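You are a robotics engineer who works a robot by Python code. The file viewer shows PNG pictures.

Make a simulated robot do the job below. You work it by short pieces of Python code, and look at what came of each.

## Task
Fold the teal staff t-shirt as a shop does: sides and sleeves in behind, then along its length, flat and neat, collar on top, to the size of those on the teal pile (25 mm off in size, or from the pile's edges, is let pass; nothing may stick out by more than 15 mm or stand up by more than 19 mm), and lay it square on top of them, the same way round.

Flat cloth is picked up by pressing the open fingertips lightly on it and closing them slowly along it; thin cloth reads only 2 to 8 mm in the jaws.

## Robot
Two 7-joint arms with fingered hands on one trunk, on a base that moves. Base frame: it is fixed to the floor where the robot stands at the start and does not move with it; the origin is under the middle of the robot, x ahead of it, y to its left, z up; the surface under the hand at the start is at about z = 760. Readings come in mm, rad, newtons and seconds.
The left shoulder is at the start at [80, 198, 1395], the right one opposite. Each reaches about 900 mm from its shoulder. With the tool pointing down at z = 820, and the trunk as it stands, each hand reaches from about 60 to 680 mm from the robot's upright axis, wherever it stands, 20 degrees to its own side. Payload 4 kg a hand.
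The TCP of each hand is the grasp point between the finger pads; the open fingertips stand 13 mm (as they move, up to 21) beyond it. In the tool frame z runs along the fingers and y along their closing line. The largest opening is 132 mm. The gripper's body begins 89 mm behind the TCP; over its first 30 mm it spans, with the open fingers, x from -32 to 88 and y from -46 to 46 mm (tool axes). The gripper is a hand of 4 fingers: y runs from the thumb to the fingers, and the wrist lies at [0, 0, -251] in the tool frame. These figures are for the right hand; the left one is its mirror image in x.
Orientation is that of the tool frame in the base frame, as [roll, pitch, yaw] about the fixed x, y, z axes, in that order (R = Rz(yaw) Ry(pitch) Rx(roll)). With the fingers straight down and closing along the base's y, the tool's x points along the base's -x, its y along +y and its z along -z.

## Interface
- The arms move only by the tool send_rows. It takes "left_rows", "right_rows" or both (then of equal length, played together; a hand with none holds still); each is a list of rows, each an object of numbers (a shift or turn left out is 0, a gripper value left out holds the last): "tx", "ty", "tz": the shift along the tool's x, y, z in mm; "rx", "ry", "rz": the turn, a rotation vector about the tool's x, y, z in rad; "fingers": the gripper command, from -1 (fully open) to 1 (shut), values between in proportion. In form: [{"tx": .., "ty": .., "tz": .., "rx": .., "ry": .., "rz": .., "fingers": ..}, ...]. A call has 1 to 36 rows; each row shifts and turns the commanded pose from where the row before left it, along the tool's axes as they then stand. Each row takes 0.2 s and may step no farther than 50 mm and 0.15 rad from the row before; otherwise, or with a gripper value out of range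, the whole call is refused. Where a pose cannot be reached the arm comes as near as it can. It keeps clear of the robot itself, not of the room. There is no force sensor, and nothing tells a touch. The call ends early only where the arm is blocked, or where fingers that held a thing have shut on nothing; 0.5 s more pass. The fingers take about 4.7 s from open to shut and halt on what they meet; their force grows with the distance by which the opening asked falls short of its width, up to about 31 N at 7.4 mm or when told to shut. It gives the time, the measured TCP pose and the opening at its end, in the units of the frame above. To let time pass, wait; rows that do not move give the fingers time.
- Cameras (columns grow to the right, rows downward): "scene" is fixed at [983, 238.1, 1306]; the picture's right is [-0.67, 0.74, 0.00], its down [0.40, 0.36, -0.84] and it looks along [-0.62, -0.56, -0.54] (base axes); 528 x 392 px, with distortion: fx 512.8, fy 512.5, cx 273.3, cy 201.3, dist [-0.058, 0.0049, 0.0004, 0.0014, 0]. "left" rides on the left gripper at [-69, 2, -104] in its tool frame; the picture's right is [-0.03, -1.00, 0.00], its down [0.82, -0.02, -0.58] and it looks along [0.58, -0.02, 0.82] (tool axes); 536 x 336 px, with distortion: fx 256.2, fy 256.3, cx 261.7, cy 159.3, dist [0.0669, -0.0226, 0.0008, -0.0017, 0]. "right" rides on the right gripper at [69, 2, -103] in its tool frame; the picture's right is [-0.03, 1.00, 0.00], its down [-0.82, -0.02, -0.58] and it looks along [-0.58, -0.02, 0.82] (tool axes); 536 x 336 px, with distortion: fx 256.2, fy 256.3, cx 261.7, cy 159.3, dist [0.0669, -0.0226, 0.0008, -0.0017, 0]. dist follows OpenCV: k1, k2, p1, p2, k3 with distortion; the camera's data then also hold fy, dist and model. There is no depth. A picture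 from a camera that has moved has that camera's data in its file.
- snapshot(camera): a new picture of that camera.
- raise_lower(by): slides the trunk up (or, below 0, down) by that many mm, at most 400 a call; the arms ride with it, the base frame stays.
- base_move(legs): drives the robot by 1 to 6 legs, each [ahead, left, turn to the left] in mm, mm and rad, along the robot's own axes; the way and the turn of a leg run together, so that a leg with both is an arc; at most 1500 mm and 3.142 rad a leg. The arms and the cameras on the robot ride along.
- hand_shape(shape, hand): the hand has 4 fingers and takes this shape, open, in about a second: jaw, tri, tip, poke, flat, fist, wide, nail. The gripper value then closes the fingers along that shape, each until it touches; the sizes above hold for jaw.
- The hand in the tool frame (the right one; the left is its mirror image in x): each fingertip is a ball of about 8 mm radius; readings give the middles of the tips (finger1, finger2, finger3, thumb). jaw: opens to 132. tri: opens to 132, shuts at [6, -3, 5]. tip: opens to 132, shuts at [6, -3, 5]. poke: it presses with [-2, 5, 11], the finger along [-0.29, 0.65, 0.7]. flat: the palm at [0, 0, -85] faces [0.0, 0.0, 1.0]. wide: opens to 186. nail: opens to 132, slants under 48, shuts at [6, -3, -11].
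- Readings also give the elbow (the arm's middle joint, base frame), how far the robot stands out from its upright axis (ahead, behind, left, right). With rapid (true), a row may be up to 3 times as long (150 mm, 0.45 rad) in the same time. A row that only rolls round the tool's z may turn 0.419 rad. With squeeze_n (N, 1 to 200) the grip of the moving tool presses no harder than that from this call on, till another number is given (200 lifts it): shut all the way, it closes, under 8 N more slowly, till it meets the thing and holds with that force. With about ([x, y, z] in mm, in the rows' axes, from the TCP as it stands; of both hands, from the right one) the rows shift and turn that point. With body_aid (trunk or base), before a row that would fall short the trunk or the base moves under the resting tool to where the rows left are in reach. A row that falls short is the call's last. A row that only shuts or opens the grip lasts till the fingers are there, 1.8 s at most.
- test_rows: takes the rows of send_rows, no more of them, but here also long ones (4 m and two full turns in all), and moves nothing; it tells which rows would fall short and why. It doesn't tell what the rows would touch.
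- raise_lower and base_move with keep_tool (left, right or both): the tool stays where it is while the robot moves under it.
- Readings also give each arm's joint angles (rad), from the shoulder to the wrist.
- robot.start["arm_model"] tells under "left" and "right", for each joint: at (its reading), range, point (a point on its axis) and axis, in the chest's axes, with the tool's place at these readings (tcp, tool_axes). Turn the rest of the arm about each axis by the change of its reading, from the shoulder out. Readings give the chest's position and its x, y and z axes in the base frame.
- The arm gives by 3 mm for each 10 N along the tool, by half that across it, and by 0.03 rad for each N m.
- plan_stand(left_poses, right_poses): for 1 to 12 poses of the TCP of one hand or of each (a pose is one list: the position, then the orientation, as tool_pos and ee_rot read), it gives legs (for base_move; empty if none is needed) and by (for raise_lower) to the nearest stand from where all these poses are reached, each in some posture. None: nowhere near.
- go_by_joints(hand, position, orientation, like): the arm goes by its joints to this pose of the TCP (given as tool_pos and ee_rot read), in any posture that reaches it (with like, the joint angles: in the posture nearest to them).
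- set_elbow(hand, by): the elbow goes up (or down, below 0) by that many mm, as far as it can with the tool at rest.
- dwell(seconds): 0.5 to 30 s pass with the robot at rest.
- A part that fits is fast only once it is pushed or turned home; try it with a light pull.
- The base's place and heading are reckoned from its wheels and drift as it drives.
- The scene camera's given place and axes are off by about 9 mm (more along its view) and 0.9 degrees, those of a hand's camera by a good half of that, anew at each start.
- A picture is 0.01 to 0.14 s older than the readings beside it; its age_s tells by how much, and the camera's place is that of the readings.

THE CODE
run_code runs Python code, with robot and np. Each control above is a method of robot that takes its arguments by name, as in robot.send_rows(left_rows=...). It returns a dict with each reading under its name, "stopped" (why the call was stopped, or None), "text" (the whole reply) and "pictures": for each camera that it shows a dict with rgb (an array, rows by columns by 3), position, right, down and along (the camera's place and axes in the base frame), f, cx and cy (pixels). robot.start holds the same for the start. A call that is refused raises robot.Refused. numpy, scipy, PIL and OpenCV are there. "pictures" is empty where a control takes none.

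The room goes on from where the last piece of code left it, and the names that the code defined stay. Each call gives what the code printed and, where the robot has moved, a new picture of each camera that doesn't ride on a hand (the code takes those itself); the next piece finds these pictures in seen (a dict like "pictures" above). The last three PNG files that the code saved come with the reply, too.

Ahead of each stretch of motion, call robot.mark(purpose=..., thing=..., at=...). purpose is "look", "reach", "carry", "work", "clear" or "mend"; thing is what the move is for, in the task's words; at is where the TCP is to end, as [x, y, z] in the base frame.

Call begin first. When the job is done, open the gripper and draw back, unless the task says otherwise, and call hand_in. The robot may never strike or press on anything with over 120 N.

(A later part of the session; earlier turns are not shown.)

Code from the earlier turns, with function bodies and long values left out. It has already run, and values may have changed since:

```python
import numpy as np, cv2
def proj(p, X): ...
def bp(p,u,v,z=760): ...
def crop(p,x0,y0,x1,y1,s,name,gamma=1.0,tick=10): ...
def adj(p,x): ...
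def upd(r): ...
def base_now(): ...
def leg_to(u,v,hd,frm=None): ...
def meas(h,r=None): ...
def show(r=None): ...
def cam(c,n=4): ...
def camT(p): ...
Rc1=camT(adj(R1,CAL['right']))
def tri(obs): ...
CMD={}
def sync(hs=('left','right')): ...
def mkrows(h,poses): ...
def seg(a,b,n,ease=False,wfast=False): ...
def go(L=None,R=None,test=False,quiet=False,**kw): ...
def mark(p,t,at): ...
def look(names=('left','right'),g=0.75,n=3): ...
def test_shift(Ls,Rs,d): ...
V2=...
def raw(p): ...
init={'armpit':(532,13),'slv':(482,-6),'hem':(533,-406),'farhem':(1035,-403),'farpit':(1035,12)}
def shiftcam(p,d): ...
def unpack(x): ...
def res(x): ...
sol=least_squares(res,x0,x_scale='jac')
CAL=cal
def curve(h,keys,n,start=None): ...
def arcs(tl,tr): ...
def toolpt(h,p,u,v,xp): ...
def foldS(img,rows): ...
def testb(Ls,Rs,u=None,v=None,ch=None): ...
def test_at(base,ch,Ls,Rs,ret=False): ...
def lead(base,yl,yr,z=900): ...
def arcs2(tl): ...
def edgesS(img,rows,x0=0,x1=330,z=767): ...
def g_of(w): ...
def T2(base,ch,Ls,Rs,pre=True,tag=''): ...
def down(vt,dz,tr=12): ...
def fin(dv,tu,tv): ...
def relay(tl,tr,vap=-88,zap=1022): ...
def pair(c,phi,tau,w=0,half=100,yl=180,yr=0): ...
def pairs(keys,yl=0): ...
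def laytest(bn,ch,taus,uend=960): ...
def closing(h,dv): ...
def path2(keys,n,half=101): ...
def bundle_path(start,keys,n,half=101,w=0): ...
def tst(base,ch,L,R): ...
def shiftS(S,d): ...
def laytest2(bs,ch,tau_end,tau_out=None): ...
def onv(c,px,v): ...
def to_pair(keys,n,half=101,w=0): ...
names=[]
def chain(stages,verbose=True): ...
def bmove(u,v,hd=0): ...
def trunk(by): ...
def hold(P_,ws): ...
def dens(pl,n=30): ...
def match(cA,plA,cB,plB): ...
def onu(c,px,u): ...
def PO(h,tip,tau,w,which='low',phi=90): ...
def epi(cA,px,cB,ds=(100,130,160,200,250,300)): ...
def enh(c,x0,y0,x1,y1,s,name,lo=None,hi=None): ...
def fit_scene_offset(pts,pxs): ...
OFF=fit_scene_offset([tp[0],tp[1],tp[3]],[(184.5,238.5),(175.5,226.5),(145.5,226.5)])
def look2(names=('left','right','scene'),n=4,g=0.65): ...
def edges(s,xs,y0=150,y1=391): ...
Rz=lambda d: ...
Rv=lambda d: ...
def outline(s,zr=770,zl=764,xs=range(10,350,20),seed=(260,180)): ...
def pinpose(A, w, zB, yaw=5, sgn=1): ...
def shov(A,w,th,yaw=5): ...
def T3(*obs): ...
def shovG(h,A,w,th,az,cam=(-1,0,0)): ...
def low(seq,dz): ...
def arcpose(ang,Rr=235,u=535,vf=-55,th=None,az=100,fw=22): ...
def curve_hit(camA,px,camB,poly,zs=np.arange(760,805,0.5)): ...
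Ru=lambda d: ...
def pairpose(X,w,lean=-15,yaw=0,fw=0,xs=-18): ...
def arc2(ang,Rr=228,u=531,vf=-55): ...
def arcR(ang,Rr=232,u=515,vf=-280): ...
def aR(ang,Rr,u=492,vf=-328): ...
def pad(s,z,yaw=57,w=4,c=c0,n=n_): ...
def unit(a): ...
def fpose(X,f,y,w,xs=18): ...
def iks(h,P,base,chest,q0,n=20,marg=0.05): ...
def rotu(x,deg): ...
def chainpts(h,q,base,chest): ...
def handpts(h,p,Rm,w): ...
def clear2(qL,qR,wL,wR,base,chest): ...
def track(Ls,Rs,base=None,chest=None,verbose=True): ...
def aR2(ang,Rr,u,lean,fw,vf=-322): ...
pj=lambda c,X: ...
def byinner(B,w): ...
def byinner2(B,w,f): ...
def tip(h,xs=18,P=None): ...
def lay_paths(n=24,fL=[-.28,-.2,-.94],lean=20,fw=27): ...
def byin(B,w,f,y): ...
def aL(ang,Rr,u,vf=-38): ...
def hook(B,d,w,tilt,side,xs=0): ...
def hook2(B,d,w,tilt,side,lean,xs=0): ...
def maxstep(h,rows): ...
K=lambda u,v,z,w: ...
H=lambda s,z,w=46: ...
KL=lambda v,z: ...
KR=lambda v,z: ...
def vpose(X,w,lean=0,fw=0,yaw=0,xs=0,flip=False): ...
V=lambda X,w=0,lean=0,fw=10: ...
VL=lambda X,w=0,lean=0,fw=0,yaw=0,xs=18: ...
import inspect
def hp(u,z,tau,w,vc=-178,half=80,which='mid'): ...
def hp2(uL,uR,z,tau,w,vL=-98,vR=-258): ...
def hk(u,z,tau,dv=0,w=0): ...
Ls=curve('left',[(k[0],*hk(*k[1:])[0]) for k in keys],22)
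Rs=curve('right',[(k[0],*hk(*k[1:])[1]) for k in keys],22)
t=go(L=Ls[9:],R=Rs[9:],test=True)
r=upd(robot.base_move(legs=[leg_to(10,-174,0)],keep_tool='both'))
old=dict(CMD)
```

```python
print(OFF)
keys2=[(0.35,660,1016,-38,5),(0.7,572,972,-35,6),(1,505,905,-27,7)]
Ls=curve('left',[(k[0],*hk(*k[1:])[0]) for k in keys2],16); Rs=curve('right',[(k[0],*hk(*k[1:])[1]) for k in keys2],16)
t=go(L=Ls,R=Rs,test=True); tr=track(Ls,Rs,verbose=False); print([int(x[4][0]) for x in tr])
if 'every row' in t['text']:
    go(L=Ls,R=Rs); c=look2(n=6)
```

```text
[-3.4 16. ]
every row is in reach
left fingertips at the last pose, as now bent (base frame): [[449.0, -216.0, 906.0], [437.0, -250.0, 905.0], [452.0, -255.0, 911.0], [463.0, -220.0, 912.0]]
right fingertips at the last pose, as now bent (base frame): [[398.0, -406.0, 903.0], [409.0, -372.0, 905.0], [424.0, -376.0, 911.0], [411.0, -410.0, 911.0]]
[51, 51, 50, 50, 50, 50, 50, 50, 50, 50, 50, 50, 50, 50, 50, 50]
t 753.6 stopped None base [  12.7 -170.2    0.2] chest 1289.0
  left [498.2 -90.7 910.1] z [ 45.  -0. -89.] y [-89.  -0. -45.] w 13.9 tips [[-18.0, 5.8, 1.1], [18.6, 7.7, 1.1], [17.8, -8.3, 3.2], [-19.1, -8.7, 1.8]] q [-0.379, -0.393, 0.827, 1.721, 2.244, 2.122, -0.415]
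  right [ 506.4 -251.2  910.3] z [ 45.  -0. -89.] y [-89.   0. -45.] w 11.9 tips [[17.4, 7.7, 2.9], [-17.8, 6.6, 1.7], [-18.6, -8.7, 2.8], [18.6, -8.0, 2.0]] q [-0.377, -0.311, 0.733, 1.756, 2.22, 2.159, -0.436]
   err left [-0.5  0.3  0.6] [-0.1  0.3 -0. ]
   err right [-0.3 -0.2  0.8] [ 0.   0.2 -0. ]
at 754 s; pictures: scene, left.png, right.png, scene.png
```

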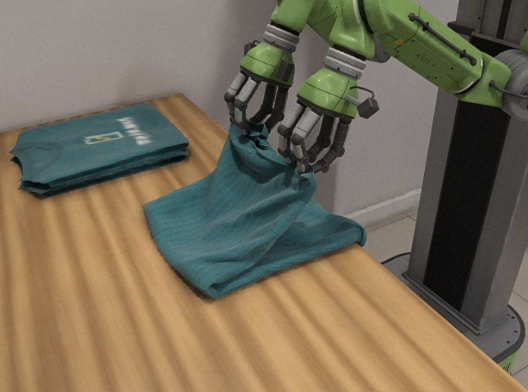

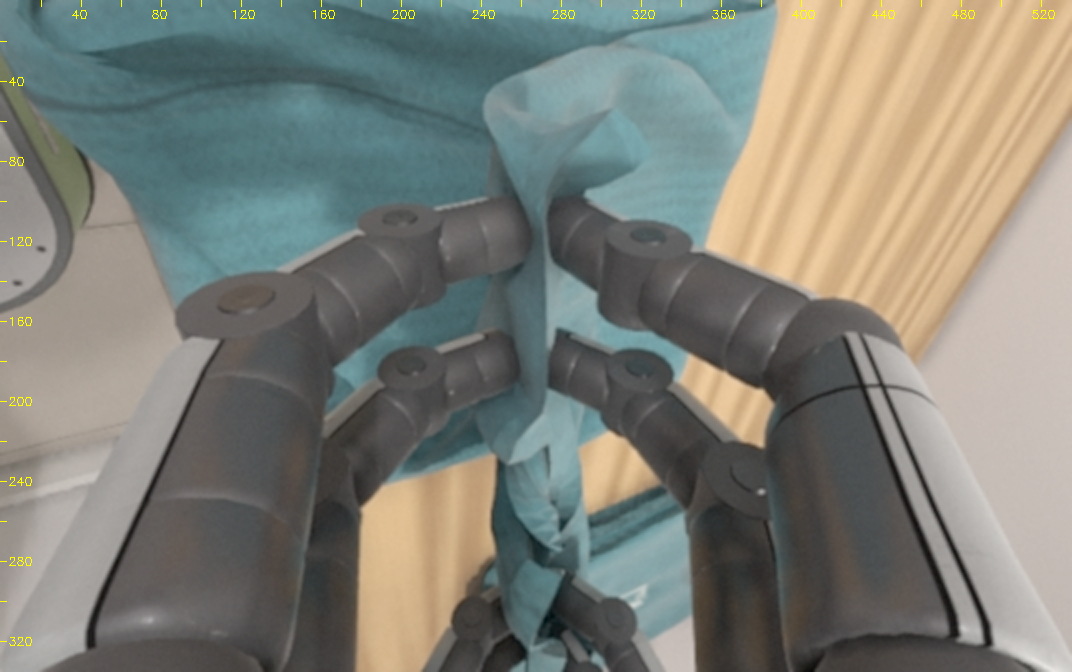

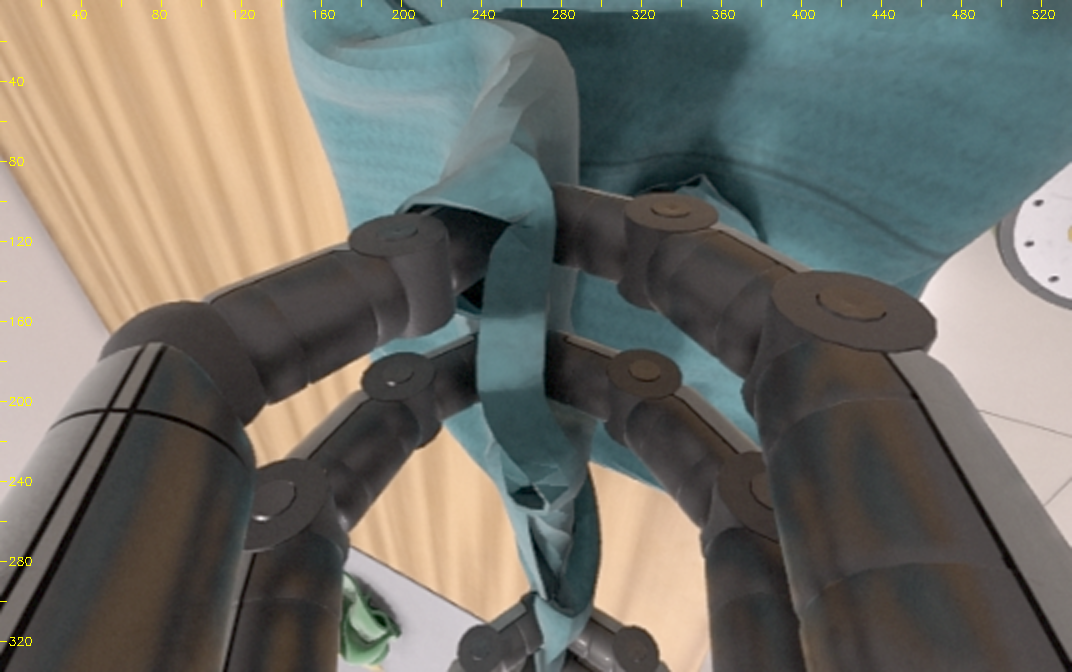

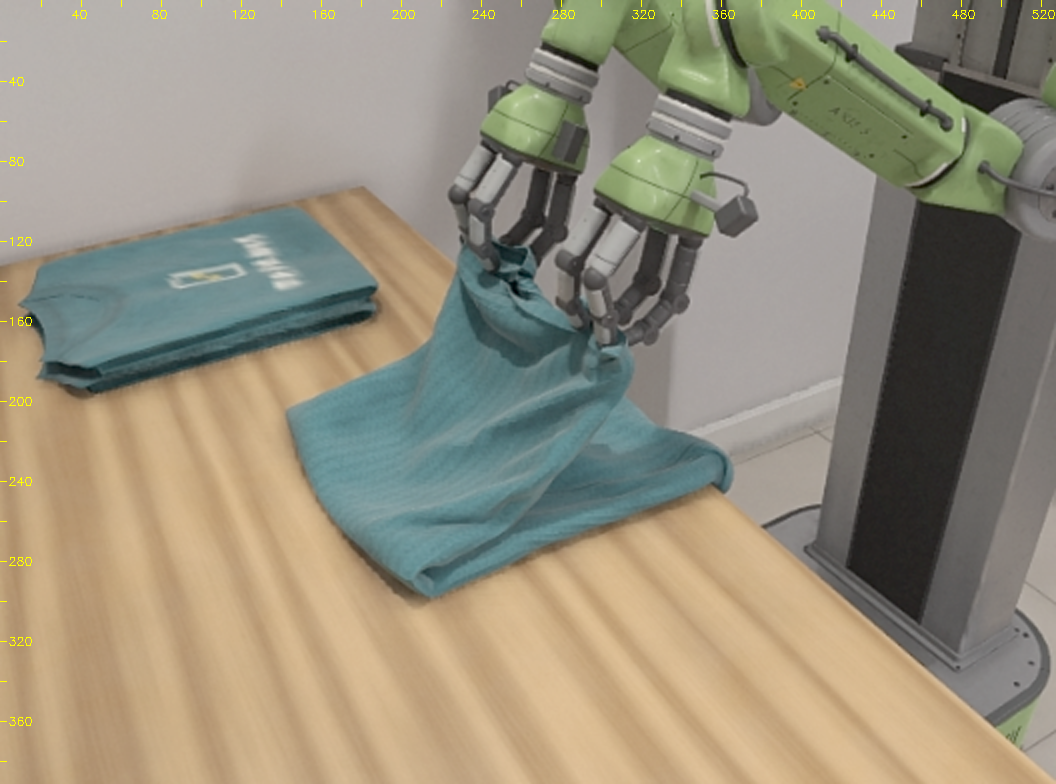

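```python
cl,cr,cs=c['left'],c['right'],c['scene']
print('scene fold')
for p in [(143,206),(150,230),(160,250),(180,272),(205,292),(215,297),(208,287)]: print(p,bp(cs,*p,z=765),bp(cs,*p,z=775))
print('left cam fold')
for p in [(387,0),(380,45),(370,78),(358,110),(345,185)]: print(p,bp(cl,*p,z=772))
print('right cam fold')
for p in [(141,0),(148,40),(162,80),(171,112),(185,178)]: print(p,bp(cr,*p,z=772))
print('neck side')
for p in [(0,28),(20,60),(55,88),(70,115),(88,155)]: print('L',p,bp(cl,*p,z=760),bp(cl,*p,z=740))
for p in [(535,83),(500,110),(468,132),(460,150)]: print('R',p,bp(cr,*p,z=760),bp(cr,*p,z=740))
print('table edge scene',[bp(cs,*p,z=761) for p in [(358,246),(440,320),(500,375),(182,94),(222,132)]])
print('pile scene',[bp(cs,*p,z=z_) for p,z_ in [((188,143),795),((152,105),795),((10,151),778),((20,176),778),((20,133),778),((47,185),778),((187,160),761),((45,196),761)]])
for h in ('left','right'): print(h,proj(cs,CMD[h][0]+CMD[h][1]@[-18 if h=='left' else 18,0,3]))
enh(cs,130,100,380,310,4,'a.png')
```

```text
scene fold
(143, 206) [ 693.  -333.3  765. ] [ 696.4 -317.9  775. ]
(150, 230) [ 706.1 -252.6  765. ] [ 709.2 -238.7  775. ]
(160, 250) [ 709.6 -189.6  765. ] [ 712.7 -176.9  775. ]
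(180, 272) [ 700.8 -120.5  765. ] [ 704.1 -109.1  775. ]
(205, 292) [684.8 -58.9 765. ] [688.4 -48.6 775. ]
(215, 297) [676.3 -41.6 765. ] [680.  -31.7 775. ]
(208, 287) [676.5 -66.7 765. ] [680.2 -56.3 775. ]
left cam fold
(387, 0) [711.1 -43.6 772. ]
(380, 45) [719.4 -87.3 772. ]
(370, 78) [ 718. -125.  772.]
(358, 110) [ 711.9 -166.8  772. ]
(345, 185) [ 727.  -305.2  772. ]
right cam fold
(141, 0) [ 714.5 -293.2  772. ]
(148, 40) [ 720.1 -255.5  772. ]
(162, 80) [ 714.8 -211.4  772. ]
(171, 112) [ 713.5 -169.3  772. ]
(185, 178) [719.2 -53.9 772. ]
neck side
L (0, 28) [386.4 -57.  760. ] [381.1 -59.8 740. ]
L (20, 60) [388.1 -76.5 760. ] [383.  -80.9 740. ]
L (55, 88) [399.6 -97.3 760. ] [ 395.4 -103.5  740. ]
L (70, 115) [ 401.  -119.5  760. ] [ 397.  -127.5  740. ]
L (88, 155) [ 400.8 -158.2  760. ] [ 396.7 -169.4  740. ]
R (535, 83) [ 378.2 -248.7  760. ] [ 371.2 -243.1  740. ]
R (500, 110) [ 387.9 -227.5  760. ] [ 381.7 -220.2  740. ]
R (468, 132) [ 399.1 -206.6  760. ] [ 394.  -197.5  740. ]
R (460, 150) [ 398.3 -189.6  760. ] [ 393.1 -179.1  740. ]
table edge scene [array([415.4, -36.3, 761. ]), array([419.4, 157.8, 761. ]), array([422.5, 266.6, 761. ]), array([ 416.8, -844.7,  761. ]), array([ 424.7, -557.6,  761. ])]
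pile scene [array([ 540.6, -479.1,  795. ]), array([ 539.3, -729. ,  795. ]), array([ 889.9, -684.2,  778. ]), array([ 884.2, -551.6,  778. ]), array([ 857.9, -773.3,  778. ]), array([ 841. , -484.6,  778. ]), array([ 551. , -467.9,  761. ]), array([ 850.6, -474. ,  761. ])]
left (array(306.3), array(174.5))
right (array(242.9), array(128.1))
at 754 s; pictures: a.png
```

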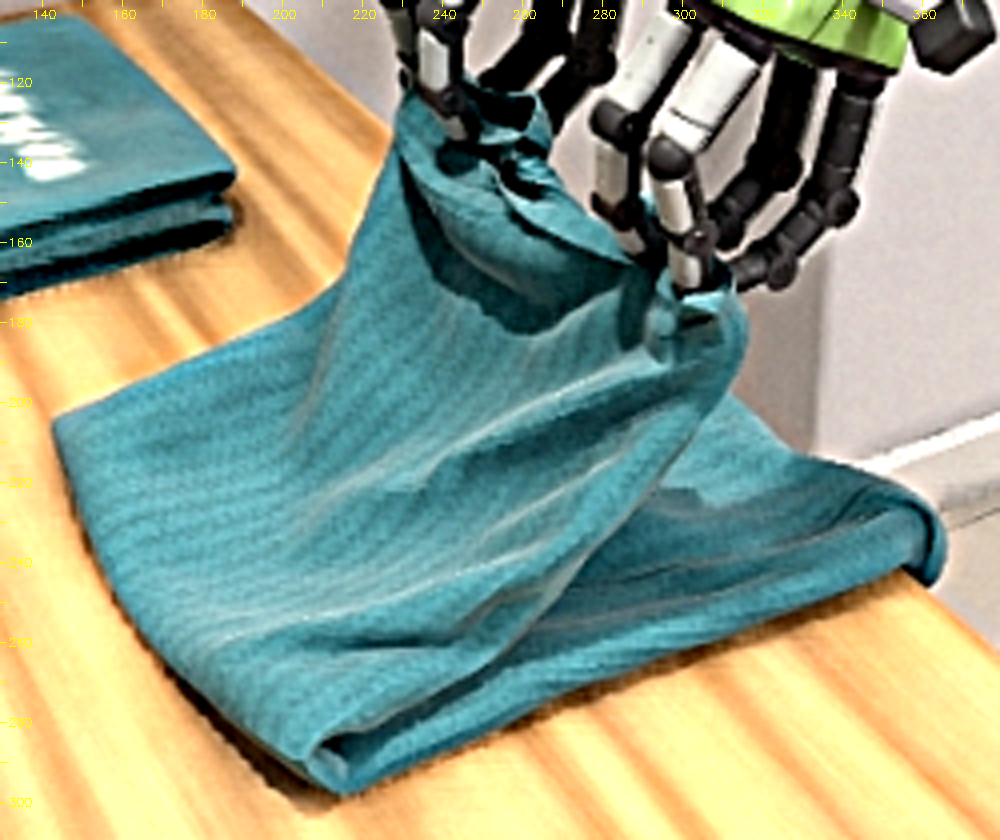

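```python
st0=robot.start['pictures']
print(st0.keys())
p0=st0['scene']; crop(p0,0,60,528,392,2,'a.png',0.7,20)
S00=camT(adj(p0,CAL['scene']))
import types as _t
for k,v in list(globals().items()):
    if isinstance(v,dict) and 'rgb' in v: print(k,np.round(v['position']),np.round(np.array(v['along']),2))
    elif isinstance(v,dict) and any(isinstance(x,dict) and 'rgb' in x for x in v.values()): print(k,{a:np.round(x['position']).tolist() for a,x in v.items() if isinstance(x,dict) and 'rgb' in x})
```

```text
dict_keys(['scene', 'right', 'left'])
seen {'scene': [983.0, 238.0, 1306.0]}
c {'left': [450.0, -23.0, 1000.0], 'right': [461.0, -315.0, 998.0], 'scene': [874.0, 486.0, 1297.0]}
S0 [ 874.  486. 1297.] [-0.4 -0.7 -0.6]
Sc [ 984.  222. 1299.] [-0.6 -0.6 -0.6]
Rc [ 782. -299.  992.] [ 0.1  0.6 -0.8]
R1 [ 372. -577. 1084.] [ 0.6 -0.2 -0.8]
S1 [ 983.  238. 1306.] [-0.6 -0.6 -0.5]
Rc1 [ 531. -442. 1081.] [ 0.6 -0.  -0.8]
Lc1 [ 717.  -75. 1064.] [-0.6 -0.  -0.8]
ScT [ 871.  502. 1297.] [-0.4 -0.7 -0.6]
Rc0 [ 349. -224. 1080.] [ 0.6  0.2 -0.8]
V2 {'left': [459.0, 183.0, 939.0], 'right': [569.0, -314.0, 934.0]}
Sraw [ 983.  238. 1306.] [-0.6 -0.6 -0.5]
l2 [ 487. -312.  909.] [ 0.5  0.5 -0.7]
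r2 [ 571. -315.  933.] [-0.  -0.6 -0.8]
Sa [ 983.  238. 1306.] [-0.6 -0.6 -0.5]
La [706. -15. 983.] [ 0.6 -0.  -0.8]
Ra [ 554. -307.  982.] [ 0.6 -0.2 -0.8]
l [526. 217. 967.] [ 0.  -0.9 -0.3]
l0 [836. 124. 881.] [-0.   0.6 -0.8]
l1 [844. 125. 881.] [-0.   0.6 -0.8]
cams {'right': [733.0, -220.0, 872.0], 'scene': [874.0, 486.0, 1297.0]}
S [ 874.  486. 1297.] [-0.4 -0.7 -0.6]
Lc [864. -14. 946.] [ 0.6 -0.1 -0.8]
Lold [ 777.   18. 1048.] [ 0.  -0.6 -0.8]
s0 [ 983.  238. 1306.] [-0.6 -0.6 -0.5]
sT [ 874.  486. 1297.] [-0.4 -0.7 -0.6]
l3 [ 493. -284.  932.] [ 0.5  0.4 -0.8]
s3 [ 874.  486. 1297.] [-0.4 -0.7 -0.6]
c4 [ 432. -165.  938.] [ 0.6 -0.  -0.8]
l4 [535. 241. 889.] [-0.1 -0.9 -0.5]
s4 [ 874.  486. 1297.] [-0.4 -0.7 -0.6]
c5 [ 499. -514. 1004.] [ 0.1  0.9 -0.4]
s5 [ 874.  486. 1297.] [-0.4 -0.7 -0.6]
l5 [535. 240. 889.] [-0.1 -0.9 -0.5]
L_ [ 838. -123.  877.] [ 0.7  0.  -0.8]
R_ [ 866. -397.  959.] [ 0.6  0.6 -0.5]
C0 {'right': [810.0, -384.0, 1016.0], 'scene': [874.0, 486.0, 1297.0], 'left': [852.0, 21.0, 1030.0]}
R0_ [ 810. -384. 1016.] [ 0.4  0.6 -0.6]
L0_ [ 852.   21. 1030.] [-0.  -0.7 -0.8]
C1 {'right': [913.0, -326.0, 959.0], 'scene': [874.0, 486.0, 1297.0], 'left': [929.0, 4.0, 958.0]}
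cl [ 450.  -23. 1000.] [ 0.4 -0.6 -0.7]
cr [ 461. -315.  998.] [ 0.4  0.6 -0.7]
cs [ 874.  486. 1297.] [-0.4 -0.7 -0.6]
st0 {'scene': [983.0, 238.0, 1306.0], 'right': [262.0, -316.0, 1083.0], 'left': [455.0, 48.0, 1063.0]}
p0 [ 983.  238. 1306.] [-0.6 -0.6 -0.5]
S00 [ 871.  502. 1297.] [-0.4 -0.7 -0.6]
at 754 s; pictures: a.png
```

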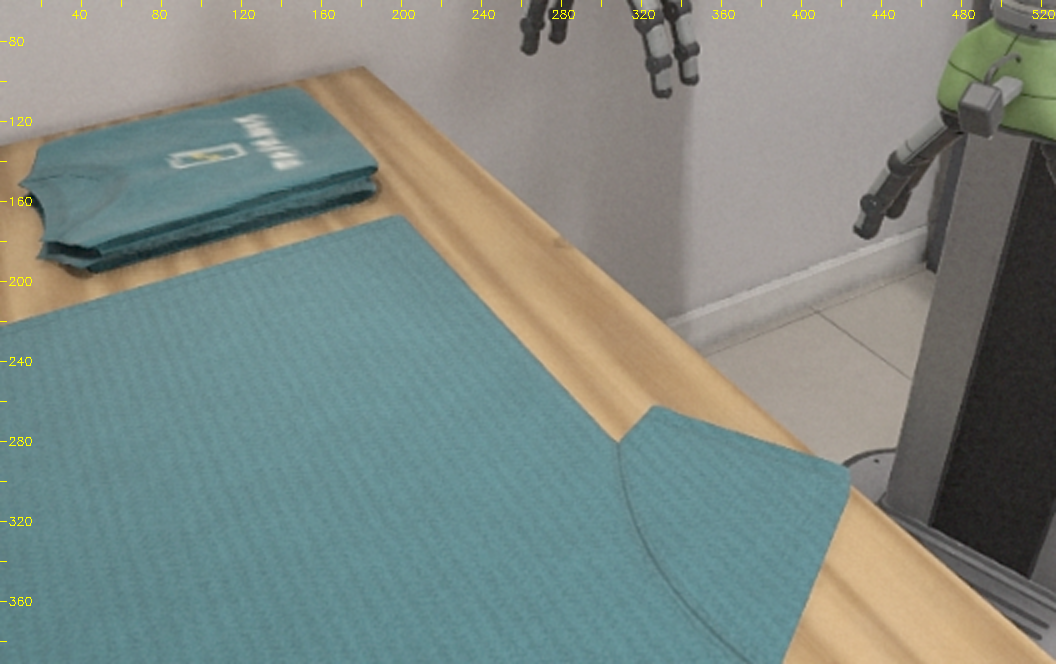

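```python
for nm,p in [('hem corner',(199,166)),('hem mid',(0,221)),('armpit',(309,280)),('cuff in',(326,261)),('cuff out',(425,294)),('edge',(390,390))]: print(nm,bp(S00,*p,z=764))
for k in ['feat','seamL','P0','edges','outline','lines']:
    try: print(k,str(globals()[k])[:600])
    except Exception as e: print(e)
crop(V2['left'],0,0,536,336,2,'a.png',0.7,20); crop(st0['left'],0,0,536,336,2,'b.png',0.7,20); crop(Rc1,0,0,536,336,2,'c.png',0.7,20)
```

```text
hem corner [ 537.2 -408.1  764. ]
hem mid [ 935.6 -405.4  764. ]
armpit [531.6  12.1 764. ]
cuff in [483.1 -12.2 764. ]
cuff out [399.5 125.8 764. ]
edge [555.5 229.8 764. ]
feat {'R fold end': [({'position': array([ 913.2, -325.6,  959.5]), 'right': array([-0.9,  0. , -0.3]), 'down': array([-0.2,  0.8,  0.6]), 'along': array([ 0.3,  0.6, -0.7]), 'f': 256.2, 'cx': 261.7, 'cy': 159.3, 'fy': 256.3, 'dist': array([ 0.1, -0. ,  0. , -0. ,  0. ]), 'model': 'radial', 'age_s': 0.113, 'rgb': array([[[180, 161, 154],
        [179, 160, 153],
        [179, 159, 154],
        ...,
        [ 39,  66,  69],
        [ 38,  65,  68],
        [ 37,  65,  68]],

       [[179, 161, 154],
        [179, 160, 154],
        [178, 160, 154],
        ...,
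        [ 39,  66,  71],
        [ 39
seamL [(291, 142), (279, 158), (262, 184), (246, 207), (233, 224)]
P0 (array([ 980.3, -196.5,  789.2]), array([[-1. ,  0. ,  0.2],
       [ 0. ,  1. , -0.1],
       [-0.2, -0.1, -1. ]]), 0)
edges <function edges at 0x7fe6f556c5e0>
outline <function outline at 0x7fe6f5564400>
lines {'side': ('armpit', 'hem', [('R0', 101, 102.5), ('R2', 191, 1), ('L2', 304, 335), ('L1', 420, 147.5)]), 'hemline': ('hem', 'farhem', [('S', 0, 222), ('R0', 90, 170), ('R1', 299, 1), ('R2', 535, 119)]), 'farside': ('farpit', 'farhem', [('R0', 122, 298), ('R1', 410, 264.5)])}
at 754 s; pictures: a.png, b.png, c.png
```

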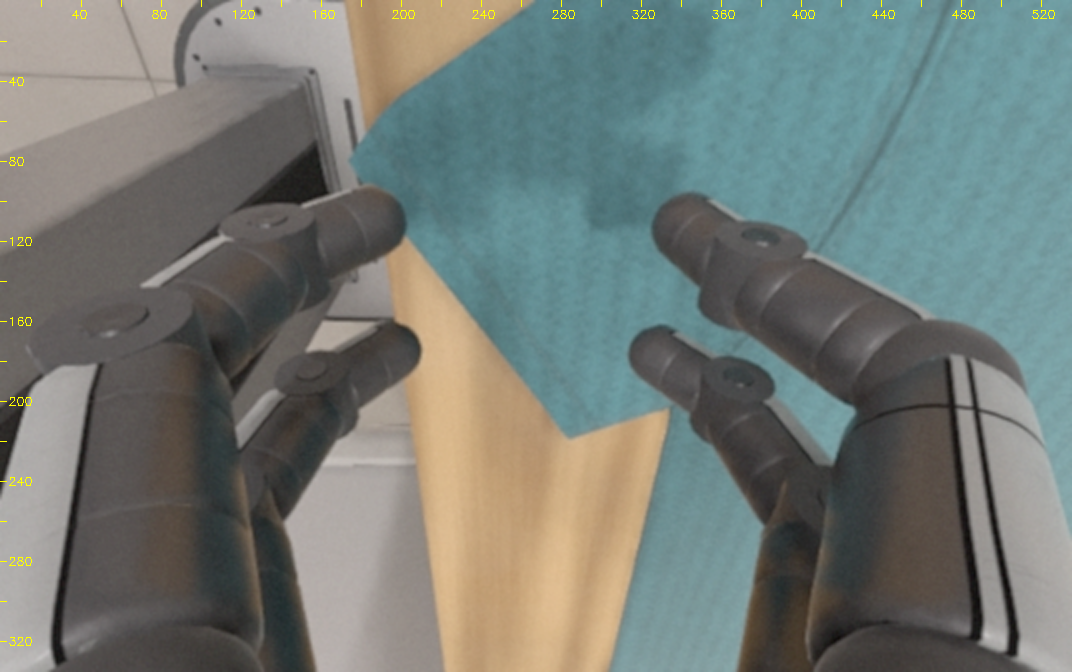

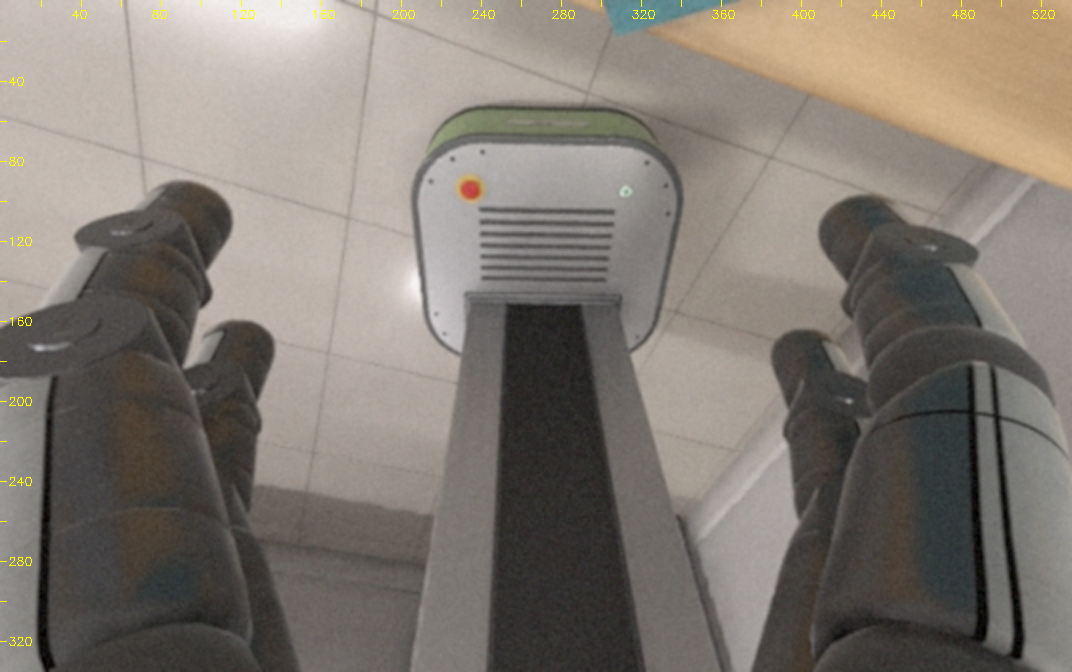

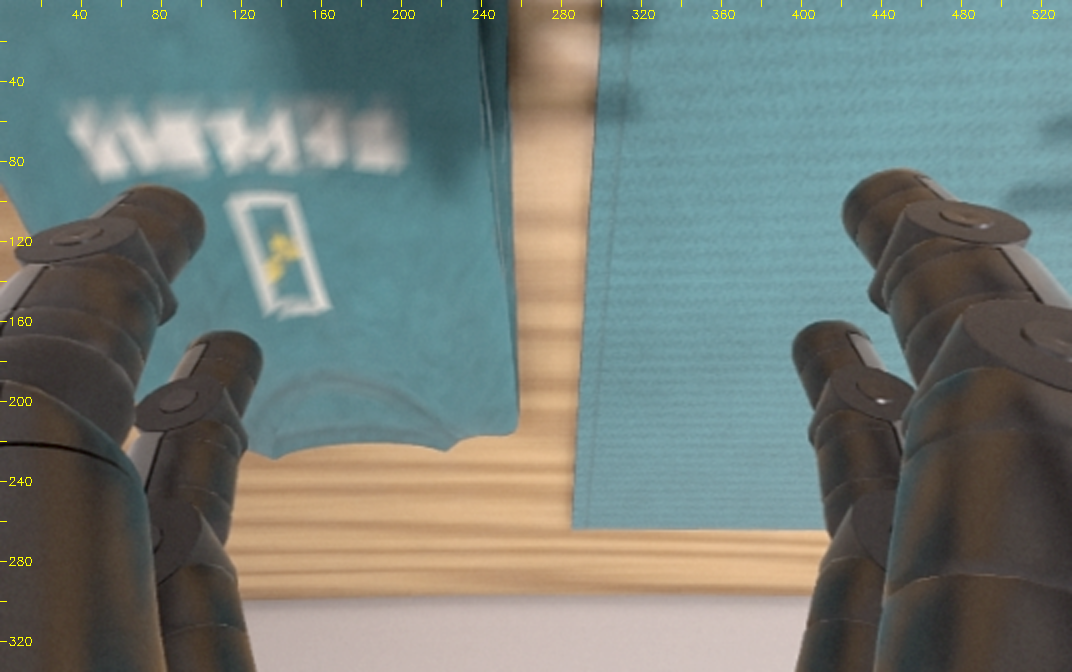

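```python
print(names); print(init); 
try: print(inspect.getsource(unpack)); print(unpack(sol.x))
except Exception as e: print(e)
for nm,p,z_ in [('neckL',(221,225),778),('neckR',(137,229),778),('backneck',(180,221),778),('shoulderL',(257,215),778),('hem corner',(286,264),764),('table far',(286,299),761)]: print(nm,bp(Rc1,*p,z=z_))
```

```text
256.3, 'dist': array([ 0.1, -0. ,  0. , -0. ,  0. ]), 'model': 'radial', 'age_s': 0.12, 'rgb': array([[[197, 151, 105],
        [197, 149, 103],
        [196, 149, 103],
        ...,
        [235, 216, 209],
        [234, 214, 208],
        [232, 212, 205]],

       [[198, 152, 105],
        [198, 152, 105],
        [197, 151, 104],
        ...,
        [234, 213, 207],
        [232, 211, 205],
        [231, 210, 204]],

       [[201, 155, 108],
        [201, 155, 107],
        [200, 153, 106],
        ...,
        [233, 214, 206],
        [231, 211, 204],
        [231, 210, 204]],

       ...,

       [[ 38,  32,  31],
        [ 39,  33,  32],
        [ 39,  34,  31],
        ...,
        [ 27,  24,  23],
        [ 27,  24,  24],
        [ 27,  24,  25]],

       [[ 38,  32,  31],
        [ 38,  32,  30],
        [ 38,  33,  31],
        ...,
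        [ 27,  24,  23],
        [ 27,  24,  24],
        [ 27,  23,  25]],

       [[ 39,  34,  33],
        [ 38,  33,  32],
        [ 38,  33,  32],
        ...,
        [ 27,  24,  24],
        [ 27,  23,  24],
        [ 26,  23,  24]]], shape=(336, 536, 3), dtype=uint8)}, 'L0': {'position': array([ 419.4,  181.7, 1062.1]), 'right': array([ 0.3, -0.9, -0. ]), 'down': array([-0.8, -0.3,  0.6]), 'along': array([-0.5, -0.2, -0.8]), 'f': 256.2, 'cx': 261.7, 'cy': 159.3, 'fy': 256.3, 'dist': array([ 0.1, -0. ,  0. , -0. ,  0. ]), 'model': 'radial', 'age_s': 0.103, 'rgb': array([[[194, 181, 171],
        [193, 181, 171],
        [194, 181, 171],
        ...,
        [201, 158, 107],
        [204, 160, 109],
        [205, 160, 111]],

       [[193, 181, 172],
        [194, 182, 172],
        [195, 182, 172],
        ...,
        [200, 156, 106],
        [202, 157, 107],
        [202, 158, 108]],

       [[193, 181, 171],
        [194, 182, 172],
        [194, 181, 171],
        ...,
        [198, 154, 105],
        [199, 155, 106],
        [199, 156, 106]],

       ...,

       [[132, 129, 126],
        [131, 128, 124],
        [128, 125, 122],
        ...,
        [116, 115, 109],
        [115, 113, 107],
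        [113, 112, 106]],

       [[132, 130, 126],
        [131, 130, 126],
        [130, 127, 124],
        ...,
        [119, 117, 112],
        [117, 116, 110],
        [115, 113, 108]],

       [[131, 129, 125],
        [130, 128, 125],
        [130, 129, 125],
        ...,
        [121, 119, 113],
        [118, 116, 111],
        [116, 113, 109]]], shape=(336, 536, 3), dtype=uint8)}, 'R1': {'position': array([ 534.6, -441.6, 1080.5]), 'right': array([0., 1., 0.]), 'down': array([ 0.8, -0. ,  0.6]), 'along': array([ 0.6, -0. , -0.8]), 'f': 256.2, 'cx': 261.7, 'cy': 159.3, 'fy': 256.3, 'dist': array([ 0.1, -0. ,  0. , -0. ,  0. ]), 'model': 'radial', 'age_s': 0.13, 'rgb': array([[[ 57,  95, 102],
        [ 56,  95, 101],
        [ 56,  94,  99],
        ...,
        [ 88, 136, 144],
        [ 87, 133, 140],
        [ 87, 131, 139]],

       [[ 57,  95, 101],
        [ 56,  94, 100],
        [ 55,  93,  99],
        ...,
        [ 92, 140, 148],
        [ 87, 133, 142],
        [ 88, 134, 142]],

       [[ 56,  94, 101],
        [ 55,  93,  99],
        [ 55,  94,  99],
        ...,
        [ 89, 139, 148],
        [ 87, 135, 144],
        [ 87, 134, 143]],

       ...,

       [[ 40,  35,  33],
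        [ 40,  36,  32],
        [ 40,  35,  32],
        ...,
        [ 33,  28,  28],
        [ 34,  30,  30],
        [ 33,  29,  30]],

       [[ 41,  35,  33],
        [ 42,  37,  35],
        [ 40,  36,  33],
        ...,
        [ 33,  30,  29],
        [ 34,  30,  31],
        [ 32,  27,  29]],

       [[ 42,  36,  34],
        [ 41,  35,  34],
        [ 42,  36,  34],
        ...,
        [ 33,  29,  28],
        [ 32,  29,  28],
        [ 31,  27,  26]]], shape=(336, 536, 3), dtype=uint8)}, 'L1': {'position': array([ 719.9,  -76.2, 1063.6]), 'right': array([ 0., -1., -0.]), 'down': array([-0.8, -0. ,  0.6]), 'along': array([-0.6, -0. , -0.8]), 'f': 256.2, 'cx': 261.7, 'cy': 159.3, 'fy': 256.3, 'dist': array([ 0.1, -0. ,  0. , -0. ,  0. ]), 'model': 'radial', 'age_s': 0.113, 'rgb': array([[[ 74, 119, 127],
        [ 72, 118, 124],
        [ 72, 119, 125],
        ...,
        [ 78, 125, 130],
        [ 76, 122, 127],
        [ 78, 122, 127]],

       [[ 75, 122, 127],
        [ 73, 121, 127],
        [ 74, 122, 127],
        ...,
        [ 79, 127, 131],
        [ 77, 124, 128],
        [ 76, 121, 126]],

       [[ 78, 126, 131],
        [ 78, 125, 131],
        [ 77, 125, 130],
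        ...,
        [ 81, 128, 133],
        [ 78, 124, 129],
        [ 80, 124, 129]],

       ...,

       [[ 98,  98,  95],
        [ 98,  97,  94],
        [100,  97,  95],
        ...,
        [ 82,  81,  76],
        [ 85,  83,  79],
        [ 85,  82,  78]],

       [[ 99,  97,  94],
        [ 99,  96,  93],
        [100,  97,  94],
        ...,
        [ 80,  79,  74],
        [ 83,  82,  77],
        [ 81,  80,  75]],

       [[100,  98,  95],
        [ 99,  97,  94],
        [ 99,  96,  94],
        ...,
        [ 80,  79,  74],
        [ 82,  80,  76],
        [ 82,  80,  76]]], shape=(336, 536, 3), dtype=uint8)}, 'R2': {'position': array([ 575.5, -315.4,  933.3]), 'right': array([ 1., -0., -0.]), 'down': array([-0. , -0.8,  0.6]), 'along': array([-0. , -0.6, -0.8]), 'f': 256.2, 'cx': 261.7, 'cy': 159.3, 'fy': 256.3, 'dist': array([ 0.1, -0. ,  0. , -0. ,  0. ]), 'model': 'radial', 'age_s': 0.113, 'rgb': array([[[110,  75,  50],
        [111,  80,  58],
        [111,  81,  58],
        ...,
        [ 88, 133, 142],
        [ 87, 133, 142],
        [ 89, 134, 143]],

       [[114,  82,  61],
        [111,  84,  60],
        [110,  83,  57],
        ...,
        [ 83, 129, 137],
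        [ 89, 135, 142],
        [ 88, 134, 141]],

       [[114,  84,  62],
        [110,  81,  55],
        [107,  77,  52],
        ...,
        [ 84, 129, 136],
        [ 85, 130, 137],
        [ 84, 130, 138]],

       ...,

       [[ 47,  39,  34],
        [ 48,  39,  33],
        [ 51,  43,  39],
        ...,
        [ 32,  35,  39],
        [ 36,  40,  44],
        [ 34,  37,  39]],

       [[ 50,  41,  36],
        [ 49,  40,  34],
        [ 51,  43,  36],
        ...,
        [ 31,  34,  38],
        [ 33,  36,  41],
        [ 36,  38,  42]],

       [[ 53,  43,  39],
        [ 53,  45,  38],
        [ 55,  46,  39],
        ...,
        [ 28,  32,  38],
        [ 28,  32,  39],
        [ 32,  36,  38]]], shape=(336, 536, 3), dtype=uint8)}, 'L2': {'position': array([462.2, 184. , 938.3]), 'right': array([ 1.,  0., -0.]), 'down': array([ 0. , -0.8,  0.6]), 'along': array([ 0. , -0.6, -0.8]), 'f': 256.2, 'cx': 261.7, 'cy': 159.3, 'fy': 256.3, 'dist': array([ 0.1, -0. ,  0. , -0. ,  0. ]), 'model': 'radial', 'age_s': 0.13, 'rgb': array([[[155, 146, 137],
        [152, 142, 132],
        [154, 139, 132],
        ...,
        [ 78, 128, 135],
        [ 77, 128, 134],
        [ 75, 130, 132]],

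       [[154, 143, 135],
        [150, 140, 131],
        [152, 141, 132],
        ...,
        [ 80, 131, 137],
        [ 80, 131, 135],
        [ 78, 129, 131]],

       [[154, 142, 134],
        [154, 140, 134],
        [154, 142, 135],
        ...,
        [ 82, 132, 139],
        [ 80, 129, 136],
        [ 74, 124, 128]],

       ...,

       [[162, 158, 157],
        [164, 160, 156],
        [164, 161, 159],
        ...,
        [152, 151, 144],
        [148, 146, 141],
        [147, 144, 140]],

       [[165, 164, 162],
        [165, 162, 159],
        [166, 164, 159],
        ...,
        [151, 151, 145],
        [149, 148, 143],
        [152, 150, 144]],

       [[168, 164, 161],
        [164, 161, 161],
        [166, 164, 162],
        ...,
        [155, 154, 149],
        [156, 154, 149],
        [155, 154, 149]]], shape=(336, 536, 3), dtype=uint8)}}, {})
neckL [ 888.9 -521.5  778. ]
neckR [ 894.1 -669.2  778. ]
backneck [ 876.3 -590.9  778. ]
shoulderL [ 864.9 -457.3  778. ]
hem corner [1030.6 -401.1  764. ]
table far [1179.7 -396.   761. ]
at 754 s; pictures: none, as the robot has not moved
```

```python
def hq(u,z,tau,dv=7,w=0,sk=4): return hp2(u+sk,u-sk,z,tau,w,vL=-98+dv,vR=-258+dv)
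mark('mend','teal staff t-shirt: lengthwise fold',[690,-171,1016])
keys2=[(0.5,600,975,-30),(1,695,1012,-32)]
Ls=curve('left',[(k[0],*hq(*k[1:])[0]) for k in keys2],11); Rs=curve('right',[(k[0],*hq(*k[1:])[1]) for k in keys2],11)
t=go(L=Ls,R=Rs,test=True)
if 'every row' in t['text']:
    go(L=Ls,R=Rs); c=look2(n=6)
```

```text
every row is in reach
left fingertips at the last pose, as now bent (base frame): [[639.0, -275.0, 1013.0], [626.0, -309.0, 1012.0], [640.0, -313.0, 1018.0], [651.0, -278.0, 1020.0]]
right fingertips at the last pose, as now bent (base frame): [[572.0, -460.0, 1010.0], [583.0, -426.0, 1011.0], [596.0, -430.0, 1019.0], [584.0, -464.0, 1018.0]]
t 756.4 stopped None base [  12.7 -170.2    0.2] chest 1288.9
  left [ 696.7  -90.4 1017. ] z [ 53.   0. -85.] y [-85.   0. -53.] w 13.9 tips [[-18.0, 5.8, 1.1], [18.6, 7.7, 1.1], [18.1, -9.1, 3.0], [-19.1, -8.7, 1.8]] q [-0.246, 0.312, 0.744, 1.157, 2.321, 2.049, -0.494]
  right [ 688.4 -251.  1016.6] z [ 53.  -0. -85.] y [-85.  -0. -53.] w 11.9 tips [[17.4, 7.7, 2.9], [-17.8, 6.6, 1.7], [-17.5, -10.0, 2.8], [17.4, -7.9, 2.4]] q [-0.253, 0.314, 0.684, 1.248, 2.286, 2.1, -0.518]
   err left [0.4 0.6 0.8] [ 0.2 -0.   0.1]
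   err right [ 0.  -0.   0.4] [-0.1 -0.  -0. ]
at 757 s; pictures: scene, left.png, right.png, scene.png
```

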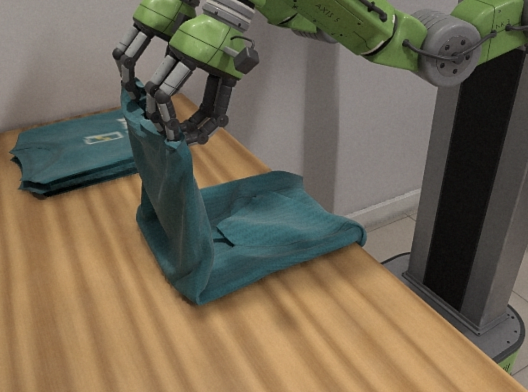

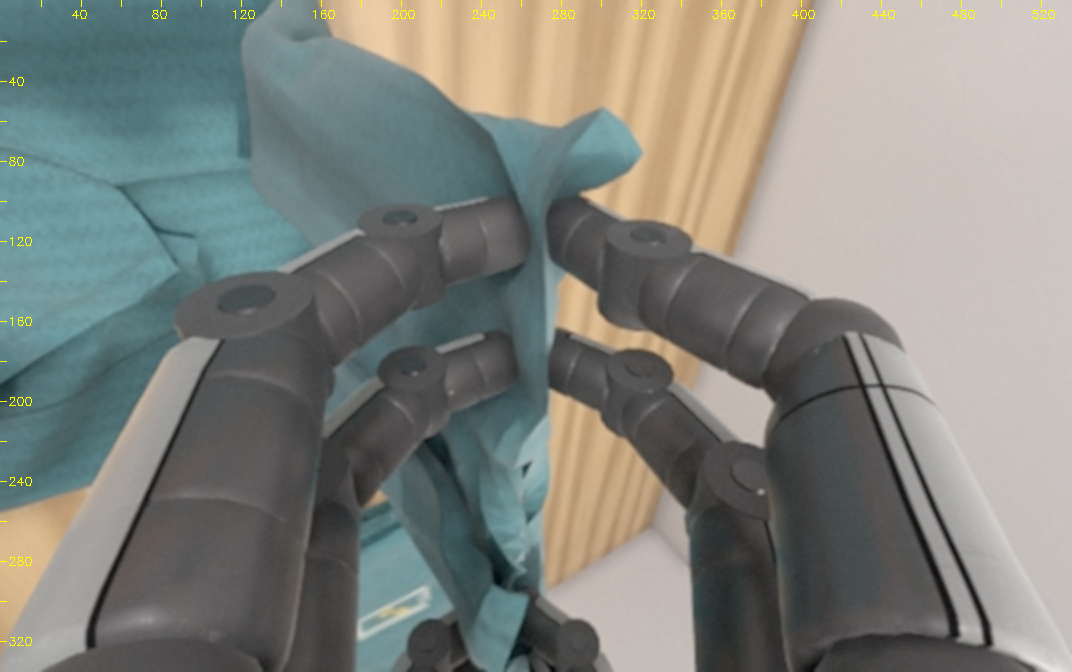

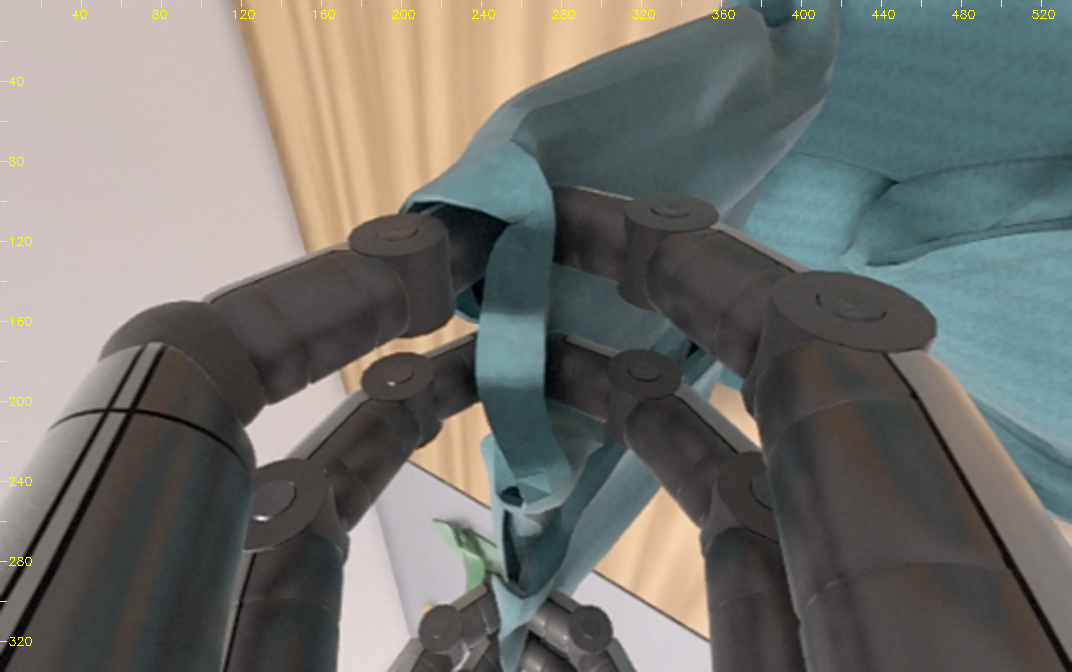

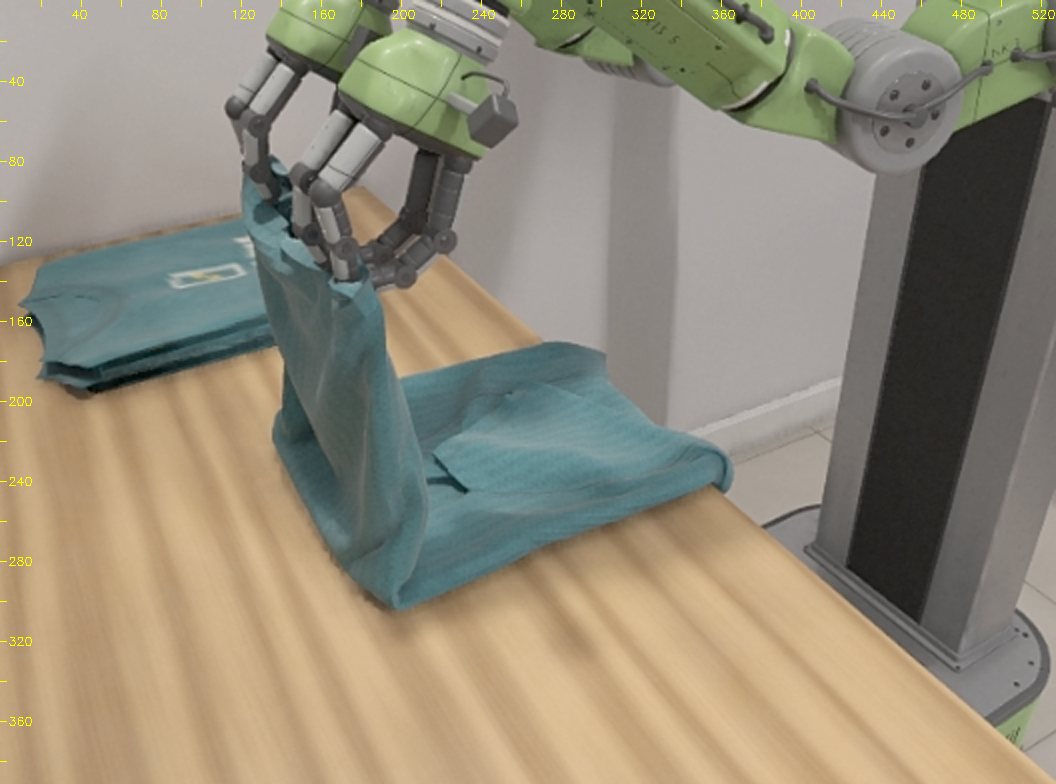

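```python
mark('work','teal staff t-shirt: lengthwise fold',[458,-171,797])
keys2=[(0.25,635,985,-33),(0.6,555,910,-31),(1,485,835,-27)]
Ls=curve('left',[(k[0],*hq(*k[1:],sk=7)[0]) for k in keys2],16); Rs=curve('right',[(k[0],*hq(*k[1:],sk=7)[1]) for k in keys2],16)
t=go(L=Ls,R=Rs,test=True)
if 'every row' in t['text']:
    go(L=Ls,R=Rs); c=look2(n=6)
    cl,cr,cs=c['left'],c['right'],c['scene']
```

```text
every row is in reach
left fingertips at the last pose, as now bent (base frame): [[441.0, -214.0, 836.0], [428.0, -248.0, 835.0], [444.0, -252.0, 841.0], [454.0, -217.0, 842.0]]
right fingertips at the last pose, as now bent (base frame): [[369.0, -397.0, 833.0], [380.0, -363.0, 834.0], [395.0, -367.0, 841.0], [382.0, -401.0, 841.0]]
t 760.8 stopped None base [  12.7 -170.2    0.2] chest 1289.0
  left [489.1 -91.1 840.8] z [ 45.  -0. -89.] y [-89.  -0. -45.] w 13.9 tips [[-18.0, 5.8, 1.1], [18.2, 7.3, 1.5], [19.1, -7.6, 3.3], [-19.1, -8.7, 1.8]] q [-0.389, -0.407, 0.649, 1.724, 2.388, 1.848, -0.229]
  right [ 475.5 -251.3  839.6] z [ 45.  -0. -89.] y [-89.   0. -45.] w 11.9 tips [[17.4, 7.7, 2.9], [-17.8, 6.6, 1.7], [-18.1, -8.5, 2.2], [18.2, -6.9, 1.2]] q [-0.421, -0.396, 0.564, 1.815, 2.349, 1.881, -0.213]
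   err left [-0.6 -0.1  1.3] [-0.2 -0.  -0.1]
   err right [-0.2 -0.3  0.1] [-0.1 -0.  -0.2]
at 761 s; pictures: scene, left.png, right.png, scene.png
```

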